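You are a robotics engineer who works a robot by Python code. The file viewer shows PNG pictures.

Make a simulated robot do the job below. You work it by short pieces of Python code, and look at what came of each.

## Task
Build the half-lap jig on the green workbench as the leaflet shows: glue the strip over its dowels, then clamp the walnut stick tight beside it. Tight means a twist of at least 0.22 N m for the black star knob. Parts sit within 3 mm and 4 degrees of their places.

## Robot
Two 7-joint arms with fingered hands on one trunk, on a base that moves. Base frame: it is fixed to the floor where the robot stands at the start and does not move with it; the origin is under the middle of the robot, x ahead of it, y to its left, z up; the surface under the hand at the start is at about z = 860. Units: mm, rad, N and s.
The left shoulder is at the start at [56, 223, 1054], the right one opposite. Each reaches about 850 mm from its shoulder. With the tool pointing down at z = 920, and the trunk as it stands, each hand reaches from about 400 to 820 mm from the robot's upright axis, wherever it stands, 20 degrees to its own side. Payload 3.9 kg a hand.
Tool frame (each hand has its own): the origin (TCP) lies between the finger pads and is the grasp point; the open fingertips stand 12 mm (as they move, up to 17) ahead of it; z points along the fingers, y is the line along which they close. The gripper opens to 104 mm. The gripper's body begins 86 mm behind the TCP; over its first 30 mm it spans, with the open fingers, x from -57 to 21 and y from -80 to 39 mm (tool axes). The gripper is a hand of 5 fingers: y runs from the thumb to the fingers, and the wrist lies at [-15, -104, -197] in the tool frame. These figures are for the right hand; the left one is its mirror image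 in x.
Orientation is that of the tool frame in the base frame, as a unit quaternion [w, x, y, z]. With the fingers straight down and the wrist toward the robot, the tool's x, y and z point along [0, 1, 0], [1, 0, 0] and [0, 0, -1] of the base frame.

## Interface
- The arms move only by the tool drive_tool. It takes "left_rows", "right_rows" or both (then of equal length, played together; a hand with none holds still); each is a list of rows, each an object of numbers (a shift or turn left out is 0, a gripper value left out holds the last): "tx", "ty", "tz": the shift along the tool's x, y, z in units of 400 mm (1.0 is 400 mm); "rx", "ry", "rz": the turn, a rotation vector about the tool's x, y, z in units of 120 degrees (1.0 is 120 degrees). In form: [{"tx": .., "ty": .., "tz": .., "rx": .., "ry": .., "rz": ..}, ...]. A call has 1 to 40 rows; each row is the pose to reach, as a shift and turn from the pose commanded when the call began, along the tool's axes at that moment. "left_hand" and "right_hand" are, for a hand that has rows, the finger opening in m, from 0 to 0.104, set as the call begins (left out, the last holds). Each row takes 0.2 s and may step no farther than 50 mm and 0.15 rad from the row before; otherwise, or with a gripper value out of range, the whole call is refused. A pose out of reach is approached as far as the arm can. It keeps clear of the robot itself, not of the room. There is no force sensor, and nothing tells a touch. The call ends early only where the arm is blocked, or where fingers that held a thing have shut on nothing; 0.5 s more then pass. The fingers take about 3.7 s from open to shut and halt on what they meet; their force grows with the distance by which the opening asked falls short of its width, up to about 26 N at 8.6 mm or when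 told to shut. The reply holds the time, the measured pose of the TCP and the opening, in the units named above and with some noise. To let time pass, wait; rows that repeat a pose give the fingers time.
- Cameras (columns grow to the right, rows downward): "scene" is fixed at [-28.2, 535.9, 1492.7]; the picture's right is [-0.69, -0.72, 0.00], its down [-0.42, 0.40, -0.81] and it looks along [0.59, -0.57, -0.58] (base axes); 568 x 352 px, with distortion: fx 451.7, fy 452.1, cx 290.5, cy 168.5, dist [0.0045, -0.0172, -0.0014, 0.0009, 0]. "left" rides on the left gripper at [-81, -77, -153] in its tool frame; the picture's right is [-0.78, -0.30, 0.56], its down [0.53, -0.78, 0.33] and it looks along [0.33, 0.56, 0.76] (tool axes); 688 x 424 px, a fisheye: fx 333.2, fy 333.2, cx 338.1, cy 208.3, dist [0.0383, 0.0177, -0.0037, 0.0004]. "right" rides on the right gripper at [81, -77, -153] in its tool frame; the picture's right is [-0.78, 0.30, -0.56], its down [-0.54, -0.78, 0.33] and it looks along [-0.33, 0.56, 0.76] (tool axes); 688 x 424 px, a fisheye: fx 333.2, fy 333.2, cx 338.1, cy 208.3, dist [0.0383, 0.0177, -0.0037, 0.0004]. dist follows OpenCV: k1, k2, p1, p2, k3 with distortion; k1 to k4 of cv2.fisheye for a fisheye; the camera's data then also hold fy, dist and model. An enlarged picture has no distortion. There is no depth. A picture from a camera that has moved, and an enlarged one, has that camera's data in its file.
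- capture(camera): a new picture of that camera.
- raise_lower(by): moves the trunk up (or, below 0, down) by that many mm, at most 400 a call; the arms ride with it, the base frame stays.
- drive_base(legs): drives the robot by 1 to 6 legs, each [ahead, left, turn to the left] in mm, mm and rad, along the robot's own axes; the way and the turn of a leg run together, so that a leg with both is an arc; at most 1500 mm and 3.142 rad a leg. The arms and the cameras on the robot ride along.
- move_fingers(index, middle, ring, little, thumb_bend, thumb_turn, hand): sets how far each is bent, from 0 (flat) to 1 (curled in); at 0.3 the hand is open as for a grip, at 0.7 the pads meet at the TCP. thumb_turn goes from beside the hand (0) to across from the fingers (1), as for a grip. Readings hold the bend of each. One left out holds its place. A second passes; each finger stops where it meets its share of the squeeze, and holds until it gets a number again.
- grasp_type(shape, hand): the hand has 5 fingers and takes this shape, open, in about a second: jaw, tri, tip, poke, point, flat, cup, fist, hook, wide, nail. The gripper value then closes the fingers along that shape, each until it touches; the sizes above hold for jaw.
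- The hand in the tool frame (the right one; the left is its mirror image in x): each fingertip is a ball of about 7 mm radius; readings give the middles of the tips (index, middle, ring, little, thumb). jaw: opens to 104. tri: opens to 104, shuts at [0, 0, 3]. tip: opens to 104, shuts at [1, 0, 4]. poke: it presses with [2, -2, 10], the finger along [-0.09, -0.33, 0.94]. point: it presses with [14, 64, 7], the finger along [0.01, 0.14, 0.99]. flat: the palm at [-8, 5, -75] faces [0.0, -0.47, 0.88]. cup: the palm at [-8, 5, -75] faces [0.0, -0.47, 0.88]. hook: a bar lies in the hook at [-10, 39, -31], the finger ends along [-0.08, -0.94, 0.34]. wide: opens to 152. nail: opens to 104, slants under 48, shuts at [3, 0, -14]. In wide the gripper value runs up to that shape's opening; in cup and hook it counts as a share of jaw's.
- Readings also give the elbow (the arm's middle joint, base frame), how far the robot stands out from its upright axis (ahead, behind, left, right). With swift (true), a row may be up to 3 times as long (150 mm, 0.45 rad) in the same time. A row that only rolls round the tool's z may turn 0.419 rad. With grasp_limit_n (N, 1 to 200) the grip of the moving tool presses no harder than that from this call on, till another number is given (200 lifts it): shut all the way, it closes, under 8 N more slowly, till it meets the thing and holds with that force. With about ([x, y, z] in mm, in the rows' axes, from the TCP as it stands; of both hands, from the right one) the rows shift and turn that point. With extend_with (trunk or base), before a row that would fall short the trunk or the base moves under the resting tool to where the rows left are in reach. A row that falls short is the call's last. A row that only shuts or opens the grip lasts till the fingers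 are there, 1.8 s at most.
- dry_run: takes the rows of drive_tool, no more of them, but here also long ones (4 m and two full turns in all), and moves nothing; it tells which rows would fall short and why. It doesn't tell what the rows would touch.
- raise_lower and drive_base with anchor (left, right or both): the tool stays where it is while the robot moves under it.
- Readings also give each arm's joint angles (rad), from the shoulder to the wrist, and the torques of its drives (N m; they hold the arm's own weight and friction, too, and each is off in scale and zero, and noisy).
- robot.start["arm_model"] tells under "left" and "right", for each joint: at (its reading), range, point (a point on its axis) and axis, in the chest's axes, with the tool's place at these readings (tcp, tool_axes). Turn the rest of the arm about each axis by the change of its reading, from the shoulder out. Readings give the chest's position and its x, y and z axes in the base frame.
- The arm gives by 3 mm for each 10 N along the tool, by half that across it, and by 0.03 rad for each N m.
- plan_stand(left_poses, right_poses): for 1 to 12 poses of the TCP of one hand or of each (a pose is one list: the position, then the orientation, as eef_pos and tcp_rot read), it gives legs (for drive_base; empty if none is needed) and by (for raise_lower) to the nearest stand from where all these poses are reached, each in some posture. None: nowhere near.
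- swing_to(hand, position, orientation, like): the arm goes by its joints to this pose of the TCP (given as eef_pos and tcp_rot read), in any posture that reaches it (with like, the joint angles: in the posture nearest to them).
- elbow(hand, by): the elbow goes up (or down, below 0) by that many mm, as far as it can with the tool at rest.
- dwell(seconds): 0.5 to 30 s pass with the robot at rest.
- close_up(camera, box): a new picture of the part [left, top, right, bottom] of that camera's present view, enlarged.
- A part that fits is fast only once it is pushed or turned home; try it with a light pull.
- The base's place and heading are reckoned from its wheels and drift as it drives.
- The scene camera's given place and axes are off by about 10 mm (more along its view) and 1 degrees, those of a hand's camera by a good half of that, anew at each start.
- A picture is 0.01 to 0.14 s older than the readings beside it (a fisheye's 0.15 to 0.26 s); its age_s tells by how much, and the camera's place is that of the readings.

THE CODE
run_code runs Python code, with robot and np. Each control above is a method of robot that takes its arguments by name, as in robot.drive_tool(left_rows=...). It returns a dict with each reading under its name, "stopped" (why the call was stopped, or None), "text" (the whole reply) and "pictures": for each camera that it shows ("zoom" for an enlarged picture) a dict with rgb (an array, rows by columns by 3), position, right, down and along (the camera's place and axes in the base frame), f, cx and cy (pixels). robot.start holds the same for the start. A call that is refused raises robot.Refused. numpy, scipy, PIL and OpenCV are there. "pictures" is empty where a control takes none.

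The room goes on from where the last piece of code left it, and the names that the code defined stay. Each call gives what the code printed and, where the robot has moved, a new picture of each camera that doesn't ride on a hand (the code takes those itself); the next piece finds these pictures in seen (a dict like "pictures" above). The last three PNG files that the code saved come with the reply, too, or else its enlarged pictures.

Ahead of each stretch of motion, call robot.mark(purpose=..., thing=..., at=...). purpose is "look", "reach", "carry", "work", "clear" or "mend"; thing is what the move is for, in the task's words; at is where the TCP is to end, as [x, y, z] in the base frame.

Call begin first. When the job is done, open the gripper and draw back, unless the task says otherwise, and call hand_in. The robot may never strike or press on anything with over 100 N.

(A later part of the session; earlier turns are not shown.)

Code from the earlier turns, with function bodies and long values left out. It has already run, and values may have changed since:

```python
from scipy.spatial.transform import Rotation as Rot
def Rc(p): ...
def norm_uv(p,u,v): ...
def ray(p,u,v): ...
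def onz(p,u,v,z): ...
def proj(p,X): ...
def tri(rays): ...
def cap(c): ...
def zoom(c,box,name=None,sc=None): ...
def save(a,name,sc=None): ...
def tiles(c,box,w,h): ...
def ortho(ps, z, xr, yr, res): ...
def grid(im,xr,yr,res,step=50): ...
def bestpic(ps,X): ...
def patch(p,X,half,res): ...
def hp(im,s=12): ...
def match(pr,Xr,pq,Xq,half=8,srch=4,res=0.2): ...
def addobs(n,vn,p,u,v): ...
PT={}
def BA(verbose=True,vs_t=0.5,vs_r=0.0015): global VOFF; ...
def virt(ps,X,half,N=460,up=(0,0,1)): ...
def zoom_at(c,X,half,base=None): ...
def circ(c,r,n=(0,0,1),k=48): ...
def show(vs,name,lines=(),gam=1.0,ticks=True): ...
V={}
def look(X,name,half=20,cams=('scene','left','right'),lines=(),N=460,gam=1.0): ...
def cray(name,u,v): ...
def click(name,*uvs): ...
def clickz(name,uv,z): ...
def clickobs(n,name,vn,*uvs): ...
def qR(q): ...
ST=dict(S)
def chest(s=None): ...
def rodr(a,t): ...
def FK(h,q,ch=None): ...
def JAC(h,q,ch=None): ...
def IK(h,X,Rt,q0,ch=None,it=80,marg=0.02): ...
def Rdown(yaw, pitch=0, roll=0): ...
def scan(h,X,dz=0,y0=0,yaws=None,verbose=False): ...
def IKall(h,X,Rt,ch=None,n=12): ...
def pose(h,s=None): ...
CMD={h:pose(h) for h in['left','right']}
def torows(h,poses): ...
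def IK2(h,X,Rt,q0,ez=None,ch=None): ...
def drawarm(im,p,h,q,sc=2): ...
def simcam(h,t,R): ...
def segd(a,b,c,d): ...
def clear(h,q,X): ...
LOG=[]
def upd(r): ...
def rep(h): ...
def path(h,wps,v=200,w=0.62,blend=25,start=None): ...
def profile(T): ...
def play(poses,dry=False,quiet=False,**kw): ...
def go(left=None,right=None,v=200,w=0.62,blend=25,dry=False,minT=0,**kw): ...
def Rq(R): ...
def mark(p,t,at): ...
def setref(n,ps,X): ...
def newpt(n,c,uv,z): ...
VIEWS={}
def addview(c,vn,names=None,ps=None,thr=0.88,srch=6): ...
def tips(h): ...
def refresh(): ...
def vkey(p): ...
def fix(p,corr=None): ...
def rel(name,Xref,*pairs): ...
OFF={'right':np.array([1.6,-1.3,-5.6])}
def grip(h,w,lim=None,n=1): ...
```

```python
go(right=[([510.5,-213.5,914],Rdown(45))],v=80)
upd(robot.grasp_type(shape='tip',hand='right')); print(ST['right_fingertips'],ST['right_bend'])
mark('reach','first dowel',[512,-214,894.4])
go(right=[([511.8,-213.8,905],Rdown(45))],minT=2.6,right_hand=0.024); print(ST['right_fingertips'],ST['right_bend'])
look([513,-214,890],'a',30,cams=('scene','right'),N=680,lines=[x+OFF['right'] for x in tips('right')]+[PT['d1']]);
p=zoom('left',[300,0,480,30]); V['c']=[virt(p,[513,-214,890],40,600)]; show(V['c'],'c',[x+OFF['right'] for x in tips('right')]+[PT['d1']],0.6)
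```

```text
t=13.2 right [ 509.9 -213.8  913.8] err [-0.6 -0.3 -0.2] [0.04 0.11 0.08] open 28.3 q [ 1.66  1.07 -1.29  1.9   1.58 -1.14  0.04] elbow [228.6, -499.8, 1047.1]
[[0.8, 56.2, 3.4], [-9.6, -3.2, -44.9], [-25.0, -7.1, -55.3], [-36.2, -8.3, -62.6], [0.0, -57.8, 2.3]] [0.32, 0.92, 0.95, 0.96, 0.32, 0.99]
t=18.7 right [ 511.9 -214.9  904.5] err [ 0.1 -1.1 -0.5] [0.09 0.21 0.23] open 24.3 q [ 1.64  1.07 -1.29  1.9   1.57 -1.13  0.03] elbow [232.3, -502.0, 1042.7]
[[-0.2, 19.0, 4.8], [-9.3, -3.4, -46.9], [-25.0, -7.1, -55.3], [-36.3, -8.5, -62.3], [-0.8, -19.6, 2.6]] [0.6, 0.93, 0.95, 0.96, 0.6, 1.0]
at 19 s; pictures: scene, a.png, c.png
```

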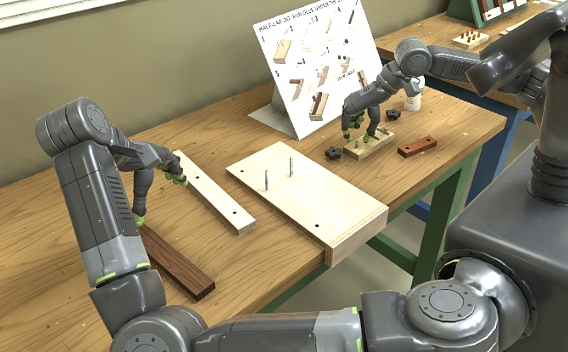

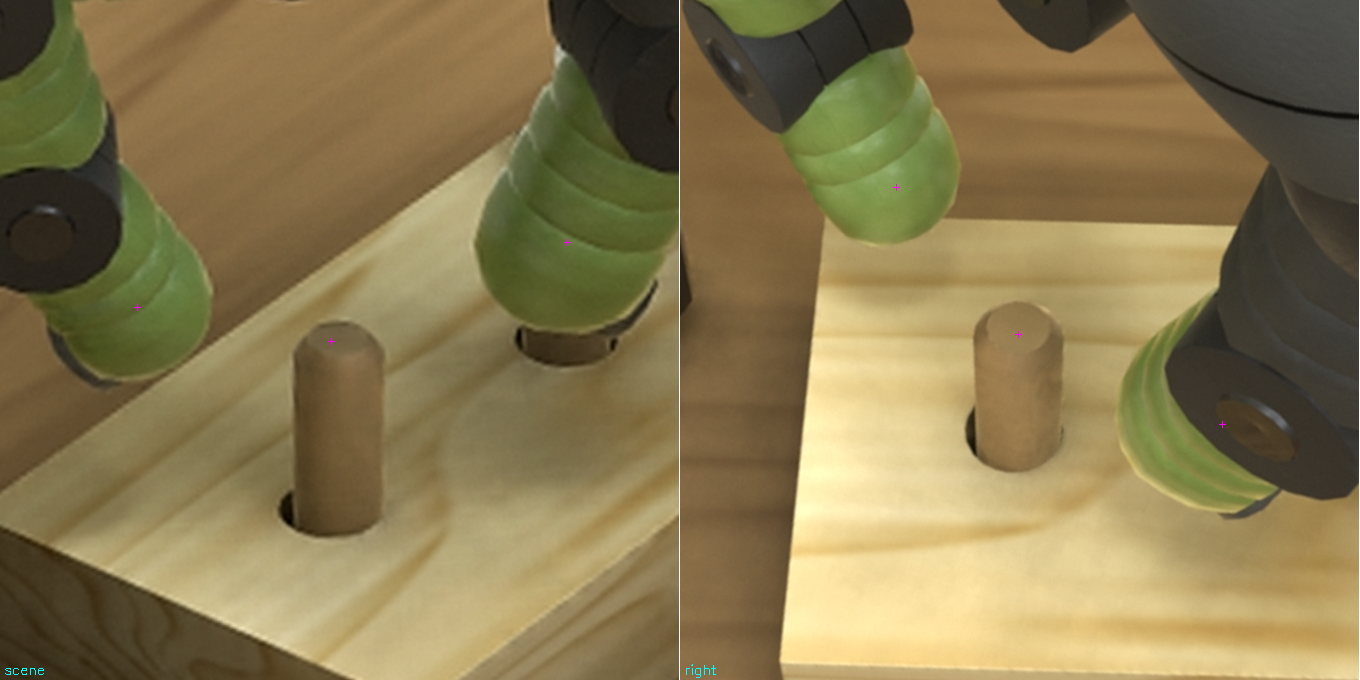

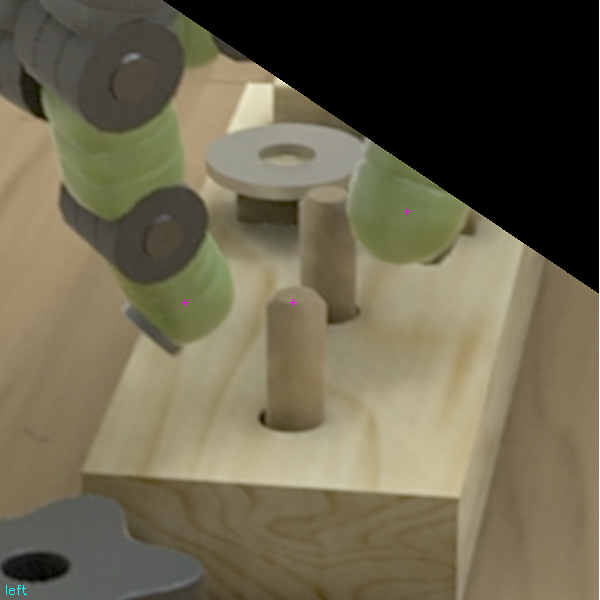

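```python
def rel(Xref,*trip):
    rs=[]
    for name,a,b in trip:
        o,d=cray(name,*b)
        if a is not None:
            _,d0=cray(name,*a); e=np.array(Xref)-o; o=o+e-(e@d0)*d0
        rs.append((o,d))
    return tri(rs)
D,e=rel(None,('a',None,(338,338)),('a',None,(1018,328)),('c',None,(295,295))); print(D,e)
t,R=pose('right'); Xs=[]
for i,a,b,c in[(0,(139,306),(889,173),(185,293)),(4,(561,246),(1215,414),(404,208))]:
    X,e=rel(D,('a',(338,338),a),('a',(1018,328),b),('c',(295,295),c)); Xs.append(X); print(i,X,e,'world-reading',X-tips('right')[i],'from dowel, tool axes',R.T@(X-D))
print(D-np.mean(Xs,0))
```

```text
[ 513.53 -213.89  890.55] [0.5171787183113382, 0.3155083486891677, 0.22268174140278446]
0 [ 526.84 -202.34  895.32] [0.2577079097825002, 0.27354658565121365, 0.11346906119282414] world-reading [ 1.43 -0.79 -4.35] from dowel, tool axes [-1.29 17.57 -4.8 ]
4 [ 500.57 -230.03  896.75] [0.26419297354950916, 0.12958139302561347, 0.18629873658150986] world-reading [ 1.91 -0.66 -5.18] from dowel, tool axes [ -2.14 -20.6   -6.17]
[-0.17  2.29 -5.48]
at 19 s; pictures: none, as the robot has not moved
```

```python
OFF['right']=np.array([1.7,-0.8,-5.0])
go(right=[([511.7,-212.5,894.3],Rdown(45))],v=50,right_hand=0.018); print(ST['right_fingertips'])
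t,R=pose('right'); print('dowel in tool',R.T@(D-OFF['right']-t))
look([513,-214,885],'a',25,cams=('scene','right'),N=680,lines=[x+OFF['right'] for x in tips('right')]+[D]);
```

```text
t=19.8 right [ 512.3 -212.2  894.2] err [ 0.6  0.3 -0.1] [0.09 0.21 0.23] open 16.3 q [ 1.62  1.07 -1.3   1.9   1.55 -1.1   0.04] elbow [230.8, -499.5, 1040.2]
[[1.3, 13.6, 2.6], [-9.8, -3.9, -47.4], [-25.8, -6.6, -56.4], [-36.3, -8.5, -62.3], [-0.4, -14.2, 1.9]]
dowel in tool [-0.29 -0.97 -1.35]
at 20 s; pictures: scene, a.png
```

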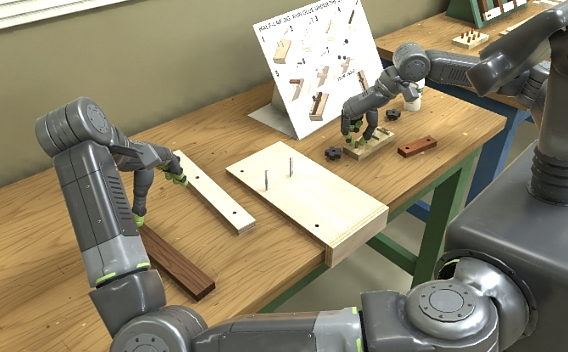

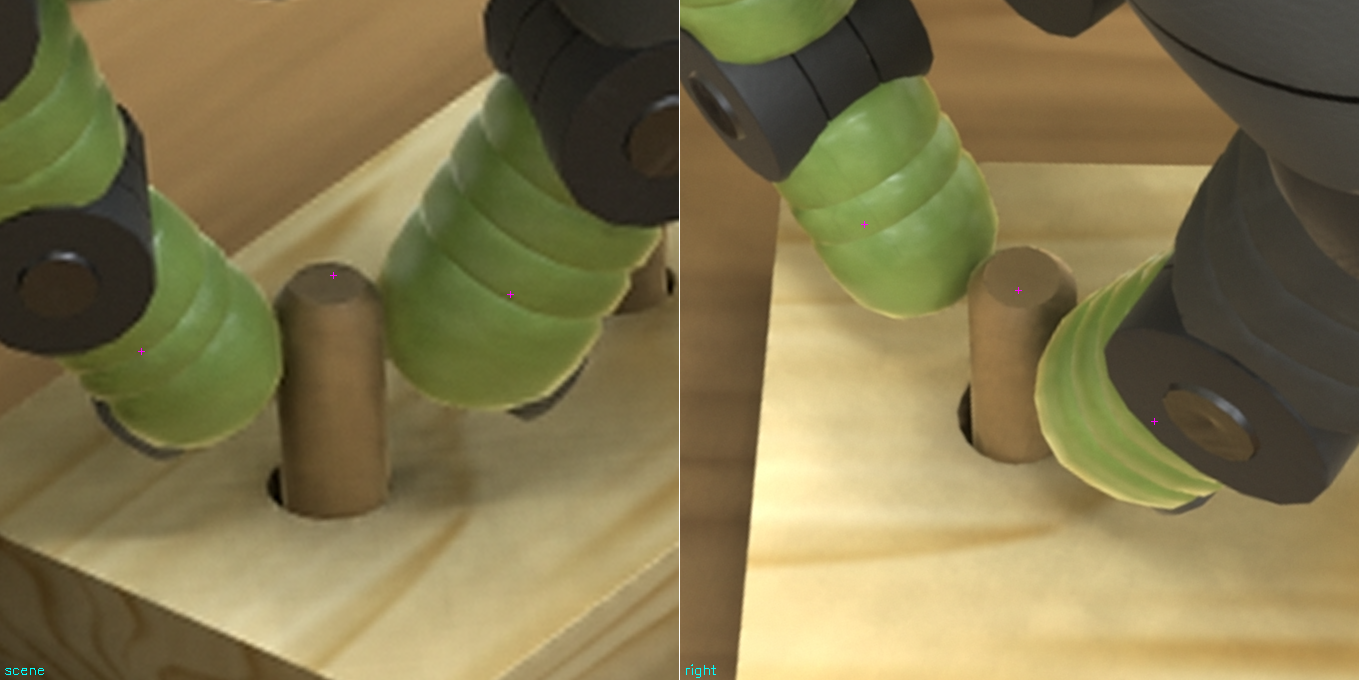

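```python
r=grip('right',0,7)
look([513,-214,885],'a',25,cams=('scene','right'),N=680,lines=[x+OFF['right'] for x in tips('right')]+[D]);
p=zoom('left',[300,0,480,30]); V['c']=[virt(p,[513,-214,885],30,600)]; show(V['c'],'c',[x+OFF['right'] for x in tips('right')]+[D],0.6)
```

```text
t=21.3 right [ 512.4 -212.2  894.4] err [0.7 0.3 0.1] [0.09 0.21 0.23] open 5.5 q [ 1.62  1.07 -1.3   1.9   1.55 -1.1   0.04] elbow [230.8, -499.5, 1040.2]
[[0.9, 8.8, 3.7], [-9.4, -3.8, -53.3], [-25.5, -6.2, -61.2], [-35.4, -6.5, -67.0], [-0.8, -9.3, 2.4]] [0.69, 0.97, 0.99, 1.0, 0.68, 1.0]
at 21 s; pictures: scene, a.png, c.png
```

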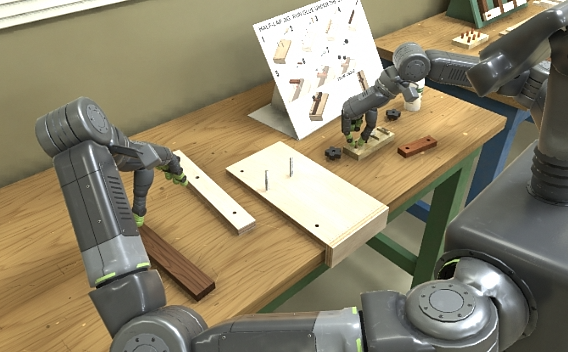

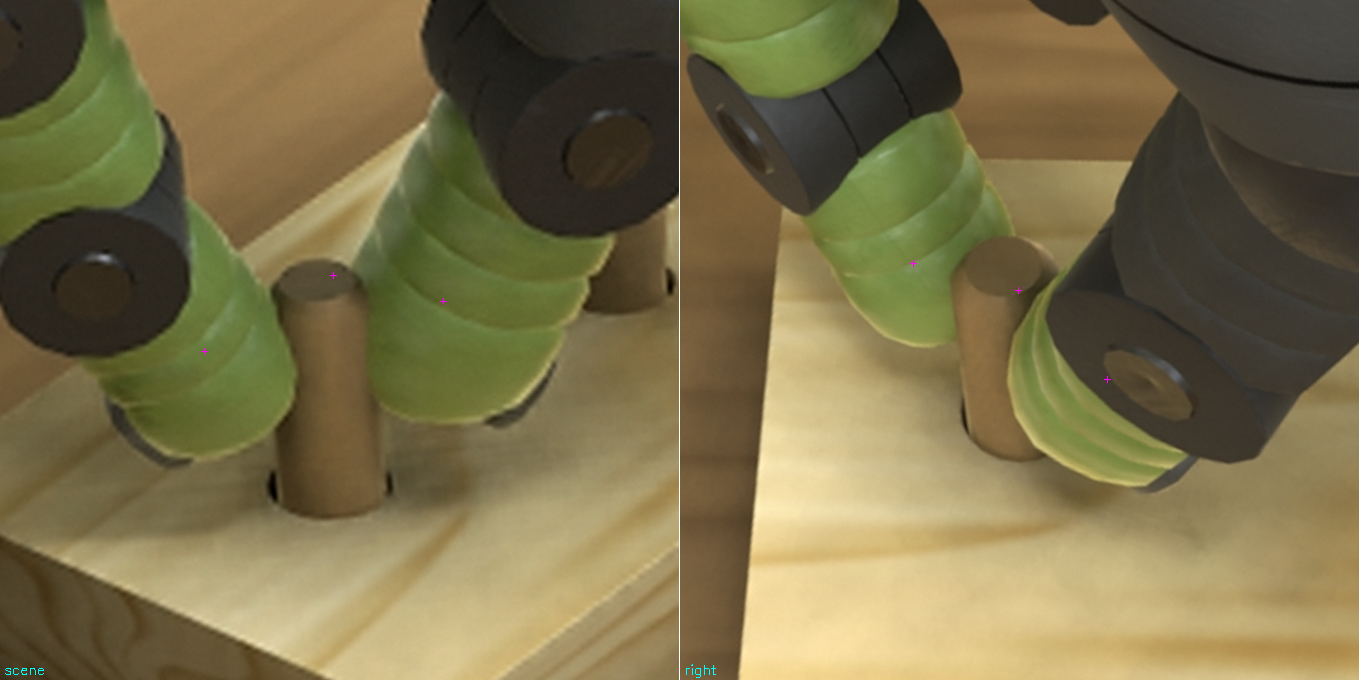

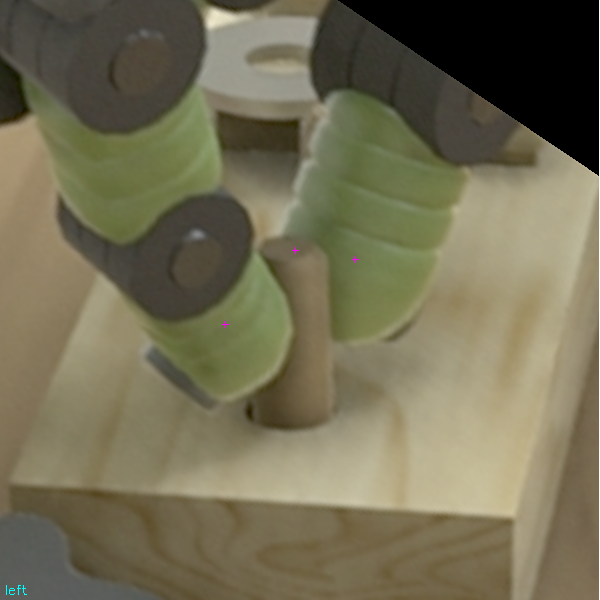

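```python
H=PT['h1']-OFF['right']; mark('carry','first dowel',[H[0],H[1],895])
go(right=[([512,-212.3,925],Rdown(45))],v=45,quiet=True)
go(right=[([520,-198,945],Rdown(45)),([H[0]-8,H[1]-14,942],Rdown(45)),([H[0],H[1],915],Rdown(45))],v=170,blend=20)
print(ST['right_fingertips'])
look(PT['h1']+[0,0,18],'a',25,lines=[PT['h1'],circ(PT['h1'],4.25)]);
```

```text
t=26.1 right [638.2  44.2 915.2] err [ 2.27 -1.02  0.2 ] [0.04 0.11 0.08] open 5.1 q [ 1.75  0.21 -1.39  1.16  1.4  -1.11  0.17] elbow [381.1, -273.5, 1063.8]
[[0.9, 8.8, 3.7], [-7.8, -1.8, -58.9], [-25.1, -3.8, -64.9], [-37.2, -5.4, -70.6], [0.9, -8.4, 2.5]]
at 26 s; pictures: scene, a.png
```

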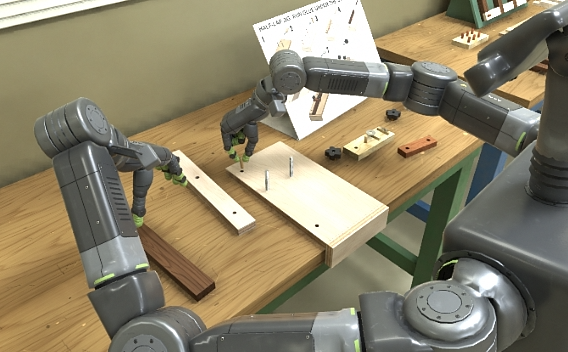

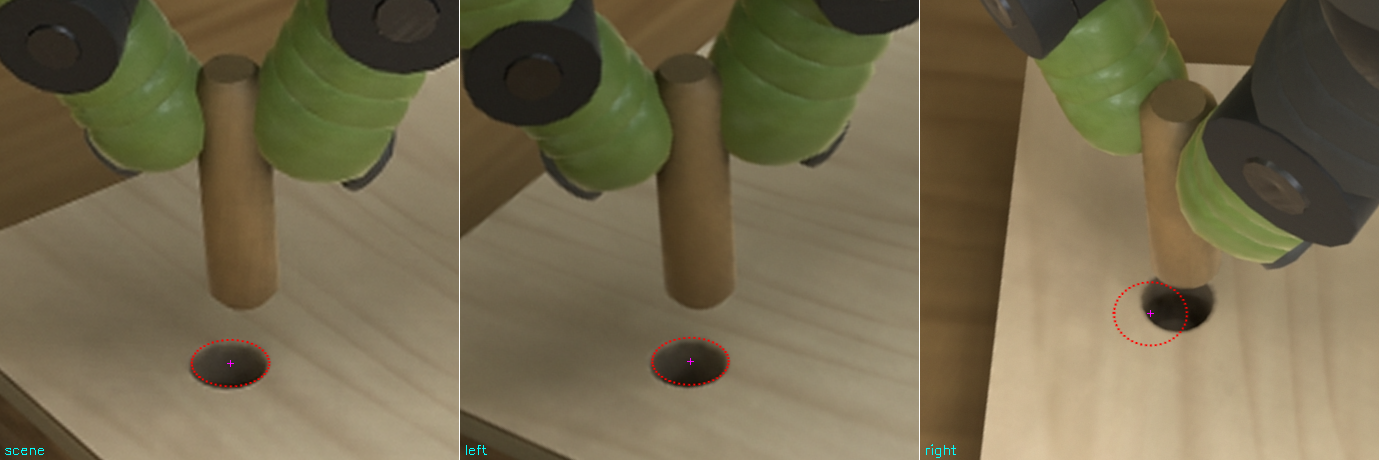

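```python
hs=[(229,365),(690,362),(1179,301)]
top,e=rel(PT['h1'],*[('a',h,b) for h,b in zip(hs,[(230,68),(686,68),(1179,101)])]); print(top-PT['h1'],e)
bot,e=rel(PT['h1'],*[('a',h,b) for h,b in zip(hs,[(243,294),(698,294),(1184,267)])]); print(bot-PT['h1'],e,np.linalg.norm(top-bot))
addview('right','3'); t,R=pose('right'); print(R.T@(VIEWS['right3'][1]['position']-t))
save(np.zeros((8,8,3),np.uint8),'x')
```

```text
[-0.12  0.37 39.73] [0.42814901658360777, 0.34682736972346234, 0.23437767389045203]
[-1.1  -0.59  9.75] [0.4750601433525937, 0.3973040976111709, 0.22072190336567638] 30.007662235179094
right3  s1:0.98[ 0.8 -3.9] s2:0.99[ 1.3 -4. ] s3:0.97[ 2.2 -4.3] h1:0.93[ 1.6 -3.6] bN:1.00[ 1.1 -4.5] bO:0.99[ 0.9 -4.9] bP:1.00[ 0.2 -5.4] bQ:0.99[ 2.2 -4.3]
[  80.22  -78.57 -150.89]
at 26 s; pictures: x.png
```

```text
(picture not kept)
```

```python
def align(a,b=(0,0,1)):
    a=np.array(a,float)/np.linalg.norm(a); b=np.array(b,float)/np.linalg.norm(b); c=np.cross(a,b); s=np.linalg.norm(c)
    return Rot.from_rotvec(c/max(s,1e-9)*np.arctan2(s,a@b)).as_matrix()
def shifted(h,d,Q=None,about=None,base=None):
    # commanded pose after turning by Q about a seen point, then shifting by d
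    t,R=base or CMD[h]
    if Q is None: return t+np.array(d,float),R
    c=np.array(about)-OFF[h]-pose(h)[0]
    return t+c-Q@c+np.array(d,float),Q@R
Q=align(top-bot)
go(right=[shifted('right',PT['h1']+[0,0,1.5]-bot,Q,bot)],v=30)
look(PT['h1']+[0,0,14],'a',20,lines=[PT['h1'],circ(PT['h1'],4.25)]);
```

```text
t=27.1 right [636.6  43.6 906.4] err [ 0.51 -1.29 -0.42] [ 0.1  -0.04  0.08] open 5.1 q [ 1.72  0.25 -1.39  1.23  1.36 -1.05  0.21] elbow [377.6, -284.1, 1050.7]
at 27 s; pictures: scene, a.png
```

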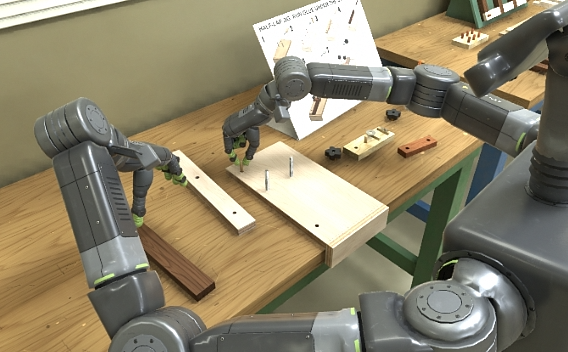

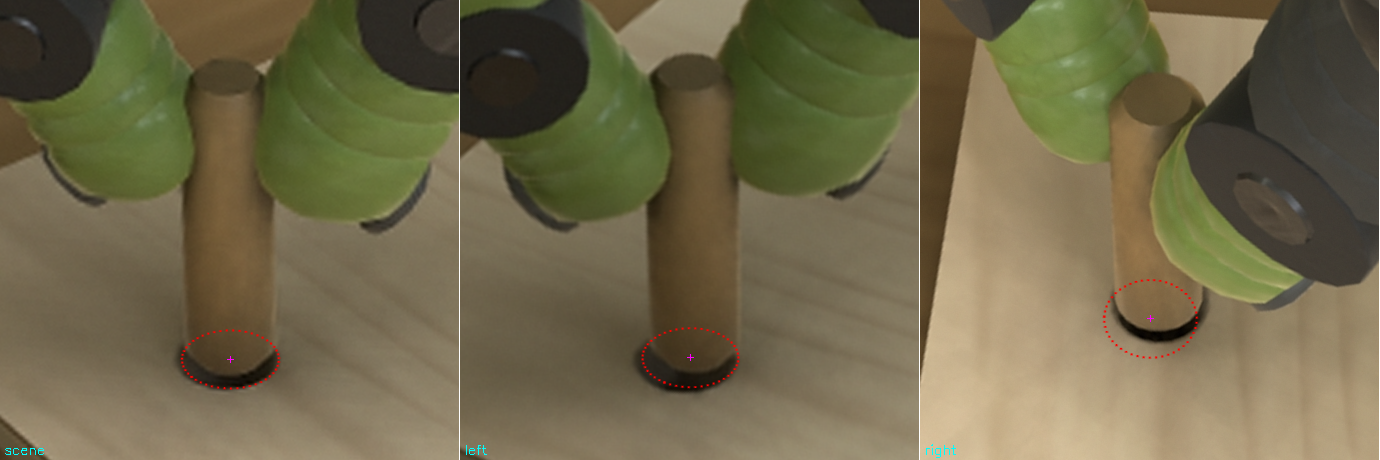

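```python
def force(h,s1,s0):
    # change of force on the TCP between two readings at nearly the same pose
    J=JAC(h,s1[h+'_joint angles'],chest(s1))[0]; dt=np.array(s1[h+'_joint torques'])-np.array(s0[h+'_joint torques'])
    w=1/np.array([1,1,.6,.5,.15,.15,.05]); return -np.linalg.lstsq(J[:3].T/1000*w[:,None],dt*w,rcond=None)[0]
s0=dict(ST); mark('work','first dowel',CMD['right'][0]+[0,0,-13])
go(right=[shifted('right',[0.4,0,-13])],v=18); print(force('right',ST,s0),ST['right_joint torques'],s0['right_joint torques'])
look(PT['h1']+[0,0,10],'a',20,lines=[PT['h1']+[0,0,z] for z in(0,15,18)]);
```

```text
t=28.3 right [636.9  44.7 896.5] err [ 0.41 -0.19  2.68] [ 0.27 -0.24  0.08] open 5.4 q [ 1.7   0.25 -1.39  1.23  1.35 -1.04  0.21] elbow [380.5, -286.8, 1046.1]
[-1.14 -0.75  5.22] [13.11, -0.6, 3.3, 0.94, -0.18, 0.49, -0.14] [16.45, -0.13, 4.84, 1.47, -0.14, 0.85, -0.07]
at 28 s; pictures: scene, a.png
```

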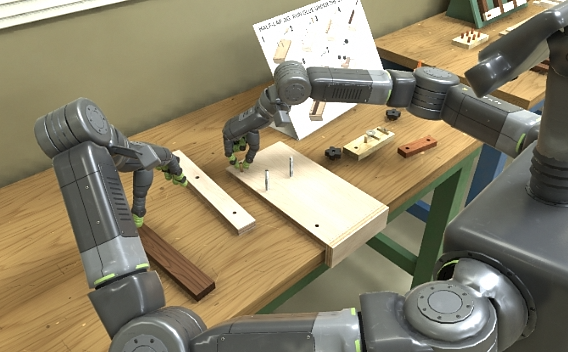

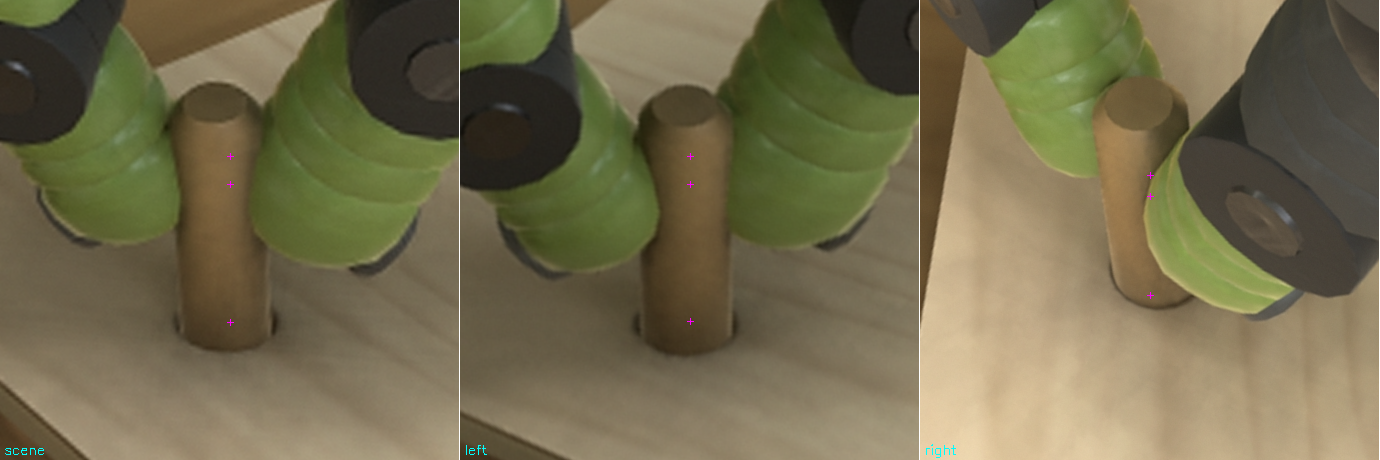

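```python
go(right=[shifted('right',[-0.6,-0.2,-9])],v=10,right_hand=0,grasp_limit_n=16); print(force('right',ST,s0),ST['right_fingertips'])
look(PT['h1']+[0,0,10],'a',20,lines=[PT['h1']+[0,0,z] for z in(0,15,18)]);
```

```text
t=29.8 right [637.6  43.4 889.7] err [ 1.71 -1.29  4.88] [ 0.33 -0.38 -0.03] open 3.5 q [ 1.7   0.25 -1.42  1.23  1.35 -1.01  0.22] elbow [375.9, -285.8, 1043.6]
[ 1.18 -2.05  8.25] [[0.9, 8.8, 3.7], [-7.8, -1.8, -58.9], [-25.1, -3.8, -64.9], [-37.2, -5.4, -70.6], [1.5, -6.9, 2.3]]
at 30 s; pictures: scene, a.png
```

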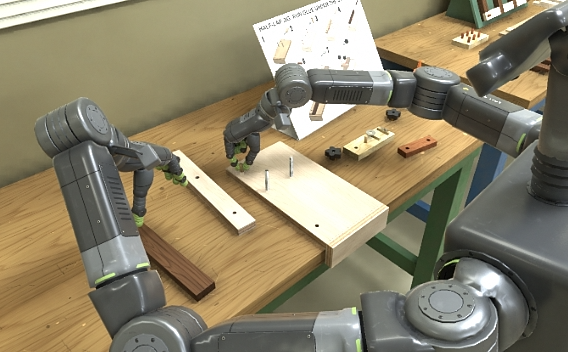

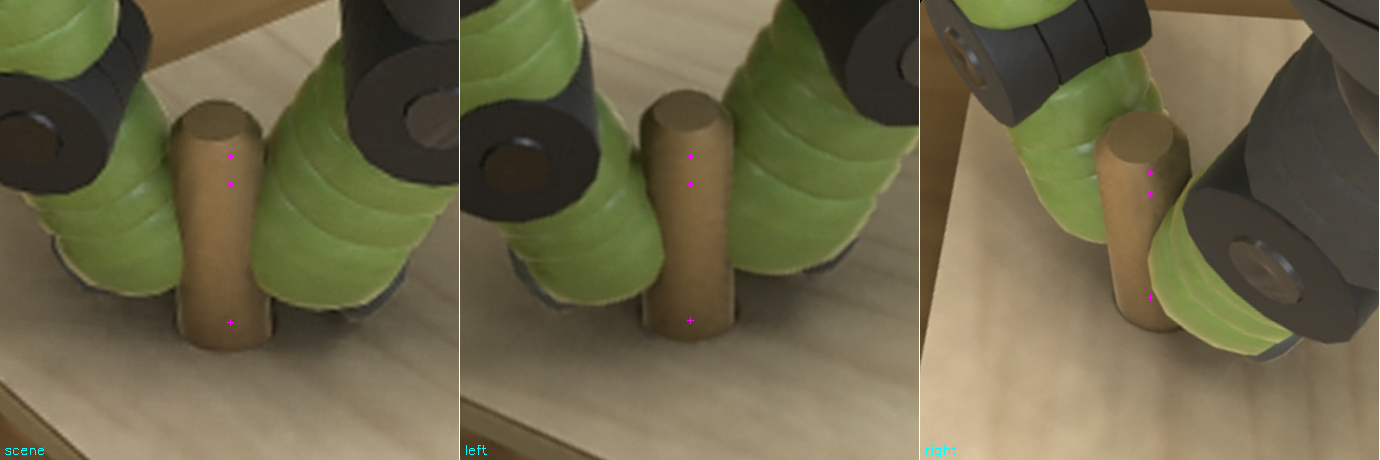

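```python
grip('right',0.020,200)
x0=CMD['right'][0].copy()
go(right=[([x0[0]+0.3,x0[1],912],Rdown(45))],v=70)
grip('right',0)
s0=dict(ST)
look(PT['h1']+[0,0,20],'a',20,lines=[PT['h1']+[0,0,z] for z in(0,15,18)]);
```

```text
t=31.3 right [636.3  43.9 890.1] err [ 0.41 -0.79  5.28] [ 0.16 -0.19  0.08] open 26.3 q [ 1.7   0.25 -1.42  1.23  1.35 -1.01  0.22] elbow [378.1, -287.7, 1046.8]
[[0.5, 18.7, 3.9], [-9.1, -4.3, -50.2], [-24.9, -6.0, -58.5], [-37.2, -7.7, -62.8], [0.5, -18.4, 2.1]] [0.6, 0.95, 0.97, 0.97, 0.59, 1.0]
t=32.5 right [637.2  46.5 911.2] err [ 1.01  1.81 -0.8 ] [ 0.11 -0.04  0.08] open 20.5 q [ 1.75  0.21 -1.4   1.17  1.4  -1.1   0.18] elbow [381.7, -272.2, 1060.0]
t=33.8 right [637.3  46.8 911.5] err [ 1.11  2.11 -0.5 ] [ 0.11 -0.04  0.08] open 0.0 q [ 1.75  0.21 -1.4   1.17  1.4  -1.1   0.19] elbow [381.7, -272.2, 1060.0]
[[2.2, 4.6, 4.5], [-9.2, -3.5, -48.3], [-25.0, -6.6, -55.9], [-36.1, -7.8, -62.1], [0.0, -6.3, 2.9]] [0.7, 0.93, 0.96, 0.97, 0.7, 1.0]
at 34 s; pictures: scene, a.png
```

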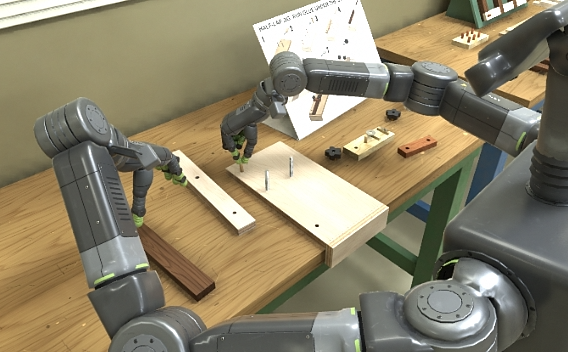

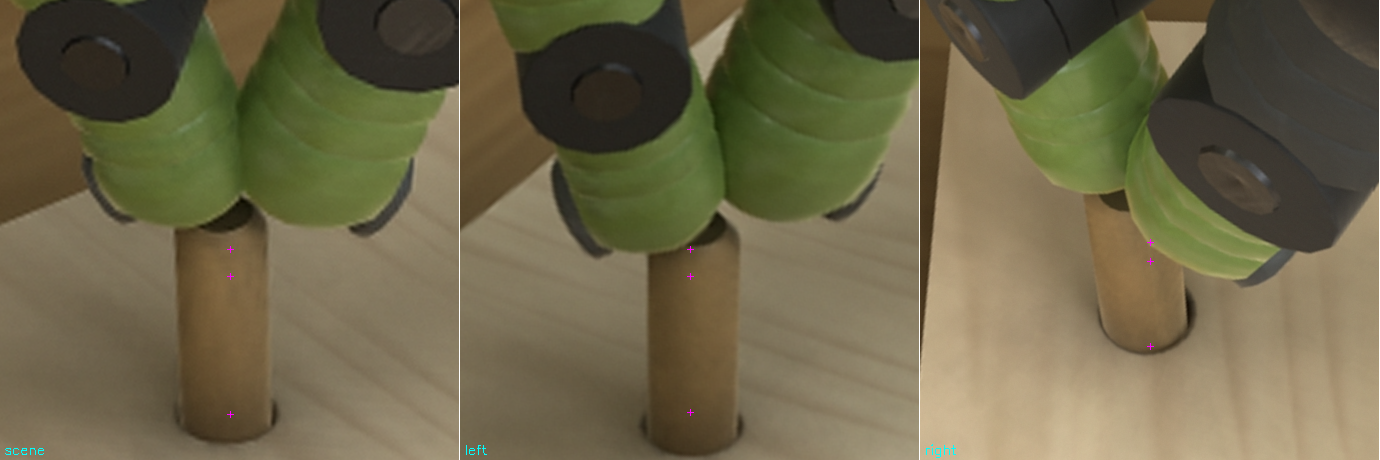

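```python
hs=[(226,414),(692,427),(1146,315)]
def m3(Xref,hs,bs,name='a'):
    X,e=rel(Xref,*[(name,h,b) for h,b in zip(hs,bs) if b is not None]); print(X-Xref,np.round(e,2)); return X
top=m3(PT['h1'],hs,[(221,214),(694,226),(1135,187)]); a=m3(PT['h1'],hs,[(165,153),(648,180),(1092,118)]); b=m3(PT['h1'],hs,[(324,143),(787,140),(1220,185)])
d=PT['h1']-(a+b)/2; print(d, (a+b)/2-(tips('right')[0]+tips('right')[4])/2)
if np.linalg.norm(d[:2])<4:
    go(right=[shifted('right',[d[0]*0.6,d[1]*0.6,-2]),shifted('right',[d[0]*0.6,d[1]*0.6,-20])],v=14,blend=1); print(force('right',ST,s0),ST['right_fingertips'])
    look(PT['h1']+[0,0,14],'a',20,lines=[PT['h1']+[0,0,z] for z in(0,15,18)]);
```

```text
[-0.82  0.98 22.78] [0.2  0.21 0.11]
[ 1.84  4.67 29.12] [0.43 0.31 0.18]
[-5.76 -6.13 29.9 ] [0.11 0.1  0.12]
[  1.96   0.73 -29.51] [-0.26 -3.29 -6.67]
t=36.1 right [637.8  47.4 903. ] err [ 0.43  2.27 11.  ] [ 0.38 -0.28  0.08] open 0.0 q [ 1.73  0.21 -1.4   1.16  1.39 -1.07  0.18] elbow [381.7, -269.6, 1056.1]
[ 2.57  3.04 11.78] [[5.4, -12.4, -2.0], [-8.7, -3.1, -55.1], [-24.8, -5.0, -64.2], [-37.3, -5.8, -69.4], [-6.2, 6.0, -2.6]]
at 37 s; pictures: scene, a.png
```

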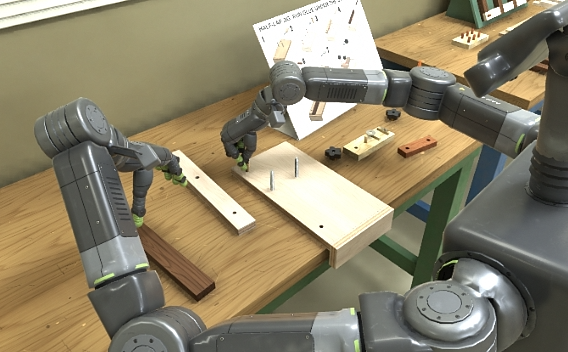

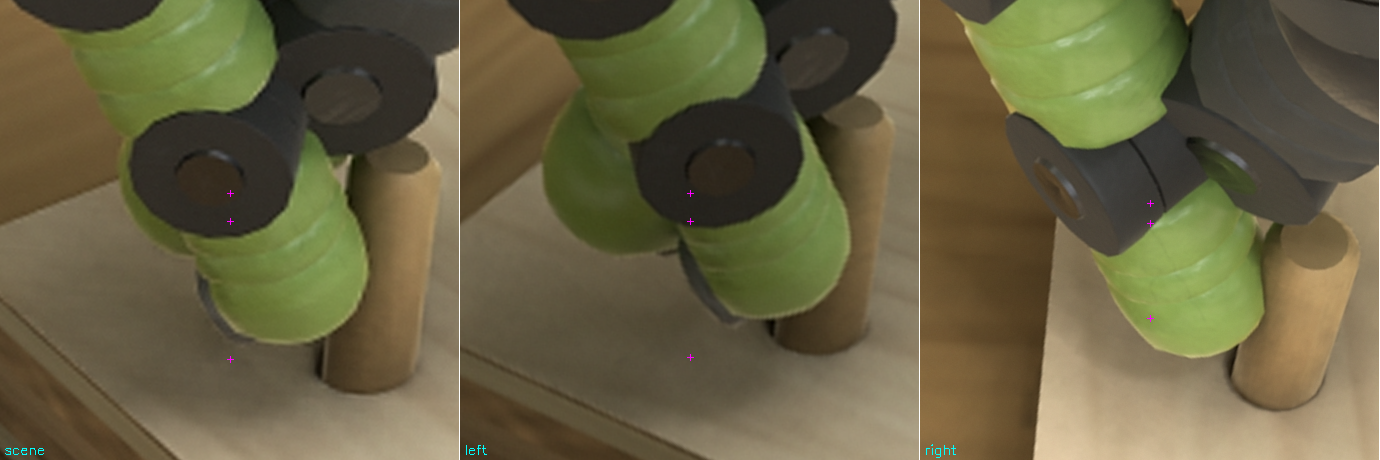

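```python
mark('mend','first dowel',CMD['right'][0]+[0,0,35])
go(right=[shifted('right',[1,1,35])],v=60)
upd(robot.grasp_type(shape='poke',hand='right')); print(ST['right_fingertips'],ST['right_bend']); rep('right')
look(PT['h1']+[-8,-8,25],'a',40);
save(cap('right')['rgb'],'b',2)
TS=tiles('scene',[215,130,400,275],94,58); save(grid(ortho(TS,871.6,(320,700),(-160,100),0.4),(320,700),(-160,100),0.4),'c')
```

```text
t=38.0 right [639.6  47.2 926.7] err [ 1.23  1.07 -0.3 ] [-0.   -0.   -0.03] open 0.0 q [ 1.76  0.2  -1.37  1.14  1.41 -1.13  0.17] elbow [381.4, -264.6, 1068.5]
[[1.6, 6.8, 5.6], [-9.4, -3.2, -45.8], [-25.7, -7.3, -51.7], [-39.2, -9.4, -55.7], [9.7, -0.1, -38.6]] [0.66, 0.92, 0.93, 0.92, 1.0, 0.98]
t=39.6 right [639.5  47.1 926.5] err [ 1.13  0.97 -0.5 ] [-0.   -0.   -0.03] open 0.0 q [ 1.76  0.2  -1.37  1.14  1.41 -1.13  0.17] elbow [382.4, -265.3, 1068.8]
at 40 s; pictures: scene, a.png, b.png, c.png
```

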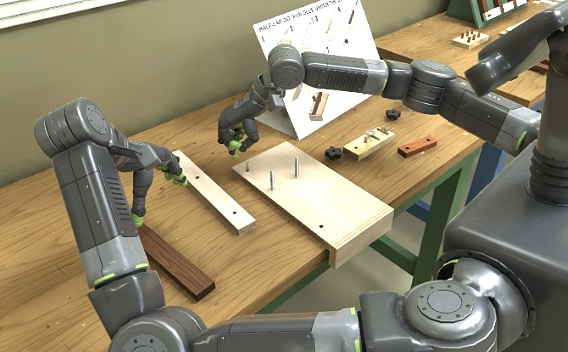

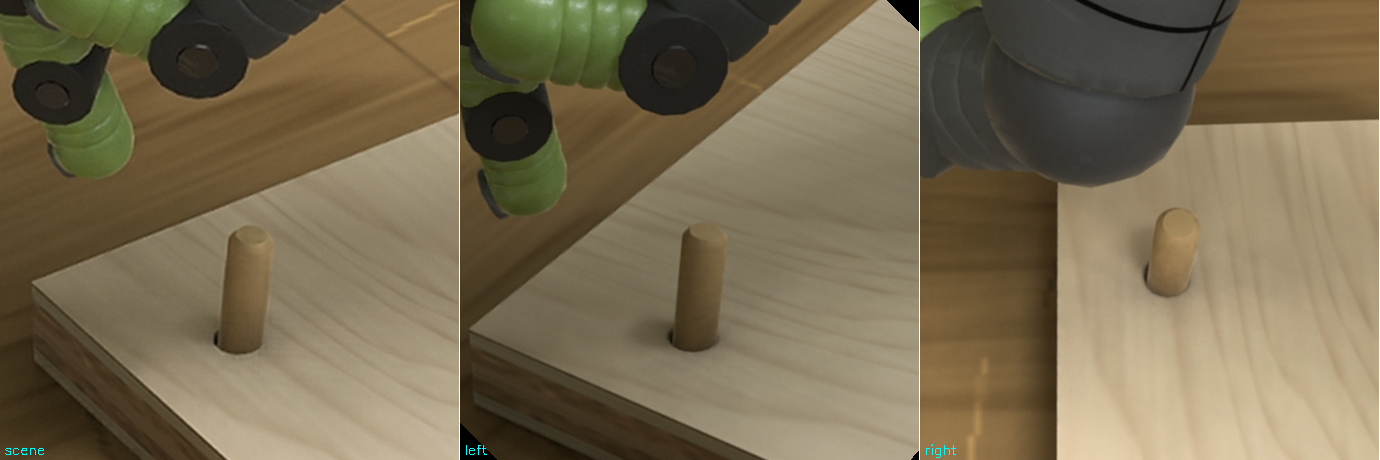

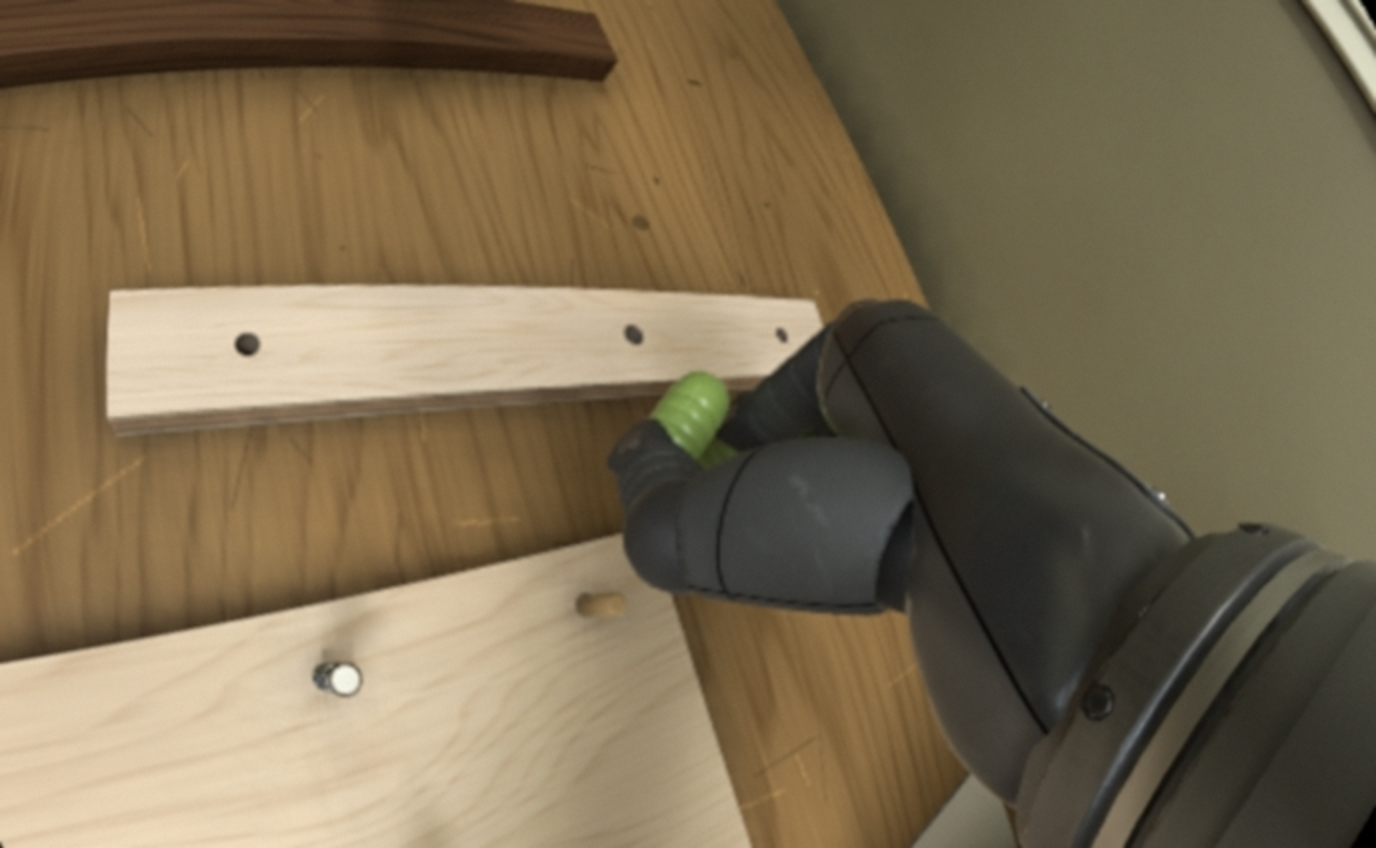

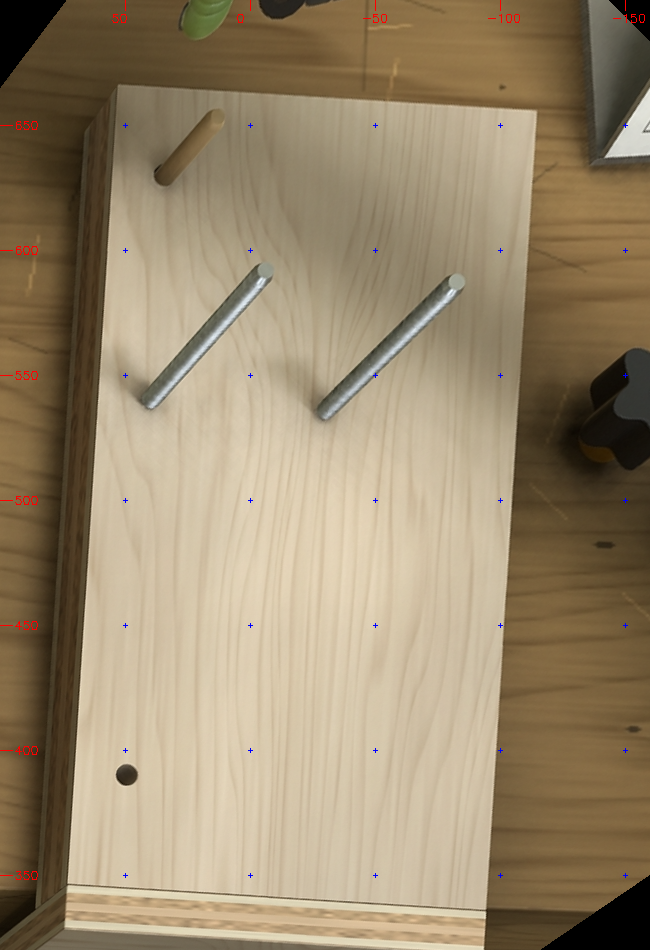

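```python
H1=np.array([630,34.4,871.6]); H2=np.array([390,49.2,871.6])
print(clickz('a',(239,339),871.6))
OFF['right']=np.array([0,-2.8,-6.3])
R0=Rdown(45); RP=align(R0@np.array([-0.07,-0.30,0.95]),(0,0,-1))@R0
def tcp_for(h,X,tool,R): return np.array(X,float)-OFF[h]-R@np.array(tool,float)
X=tcp_for('right',H1+[-0.7,-0.7,23+7+5],[1.6,6.8,5.6],RP)-[1,1,0]
mark('work','first dowel',X+[0,0,-12])
go(right=[(X,RP)],v=60); print(ST['right_fingertips']); s0=dict(ST)
look(H1+[0,0,20],'a',25,lines=[H1+[0,0,z] for z in(0,15,18)]+[tips('right')[0]+OFF['right']]);
```

```text
[630.08  34.06 871.6 ]
t=40.8 right [625.3  29.8 916.4] err [1.41 1.42 0.33] [-0.34 -0.18 -0.03] open 0.0 q [ 1.62  0.45 -1.34  1.51  1.24 -0.81  0.34] elbow [362.5, -349.1, 1023.8]
[[2.4, 1.2, 3.0], [-9.6, -4.1, -46.6], [-24.9, -7.4, -55.9], [-36.8, -7.8, -62.2], [6.3, -2.8, -41.3]]
at 41 s; pictures: scene, a.png
```

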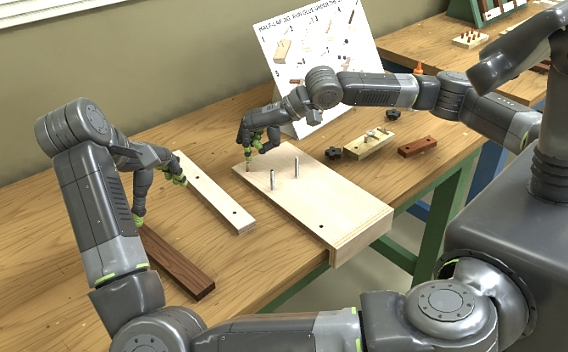

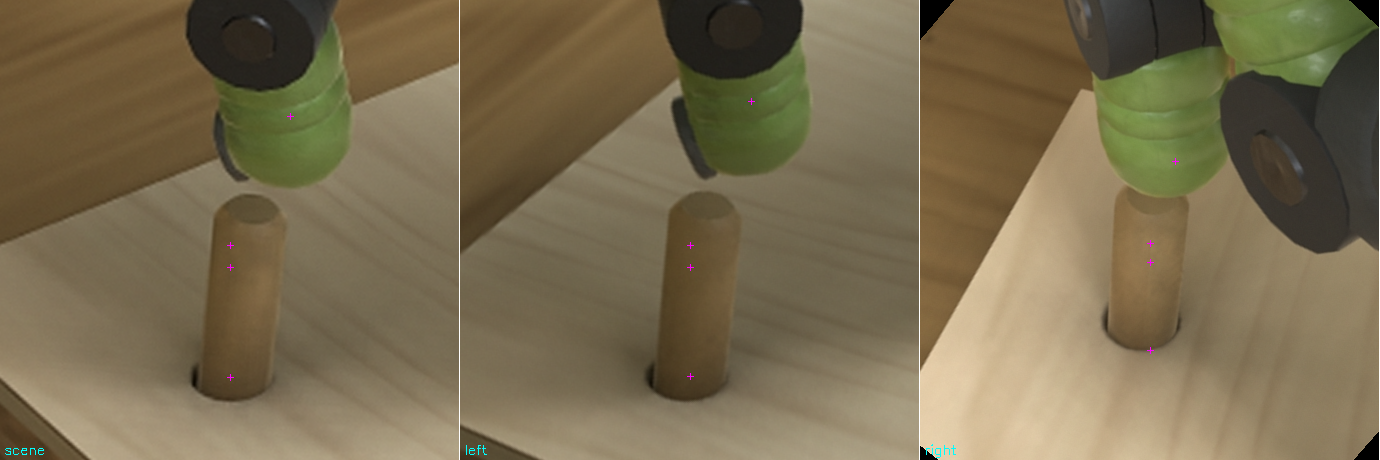

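```python
hs=[(233,379),(688,378),(1142,321)]
top=m3(H1,hs,[(252,208),(705,206),(1152,197)]); a=m3(H1,hs,[(290,127),(749,116),(1163,134)])
OFF['right']=a-tips('right')[0]; print(OFF)
d1=top+[0,0,5.5]-a; d2=np.r_[(H1-a)[:2],d1[2]-2.5]
go(right=[shifted('right',d1+[0,0,3]),shifted('right',d1),shifted('right',d2),shifted('right',d2+[0,0,-4])],v=14,blend=1); print(force('right',ST,s0),ST['right_fingertips'])
look(H1+[0,0,16],'a',22,lines=[H1+[0,0,z] for z in(0,15,18)]+[tips('right')[0]+OFF['right']]);
```

```text
[-1.32 -1.71 22.75] [0.36 0.2  0.55]
[-5.17 -3.79 35.04] [0.13 0.27 0.14]
{'right': array([-0.08, -2.43, -7.41])}
t=42.7 right [628.3  32.6 908.1] err [-0.77  0.43  5.32] [-0.15 -0.37 -0.09] open 0.0 q [ 1.6   0.44 -1.34  1.48  1.23 -0.79  0.32] elbow [359.2, -342.5, 1019.5]
[-1.04 -0.82  6.38] [[1.5, 1.9, 4.3], [-9.6, -4.1, -46.6], [-24.9, -7.4, -55.9], [-36.8, -7.8, -62.2], [6.3, -2.8, -41.3]]
at 43 s; pictures: scene, a.png
```

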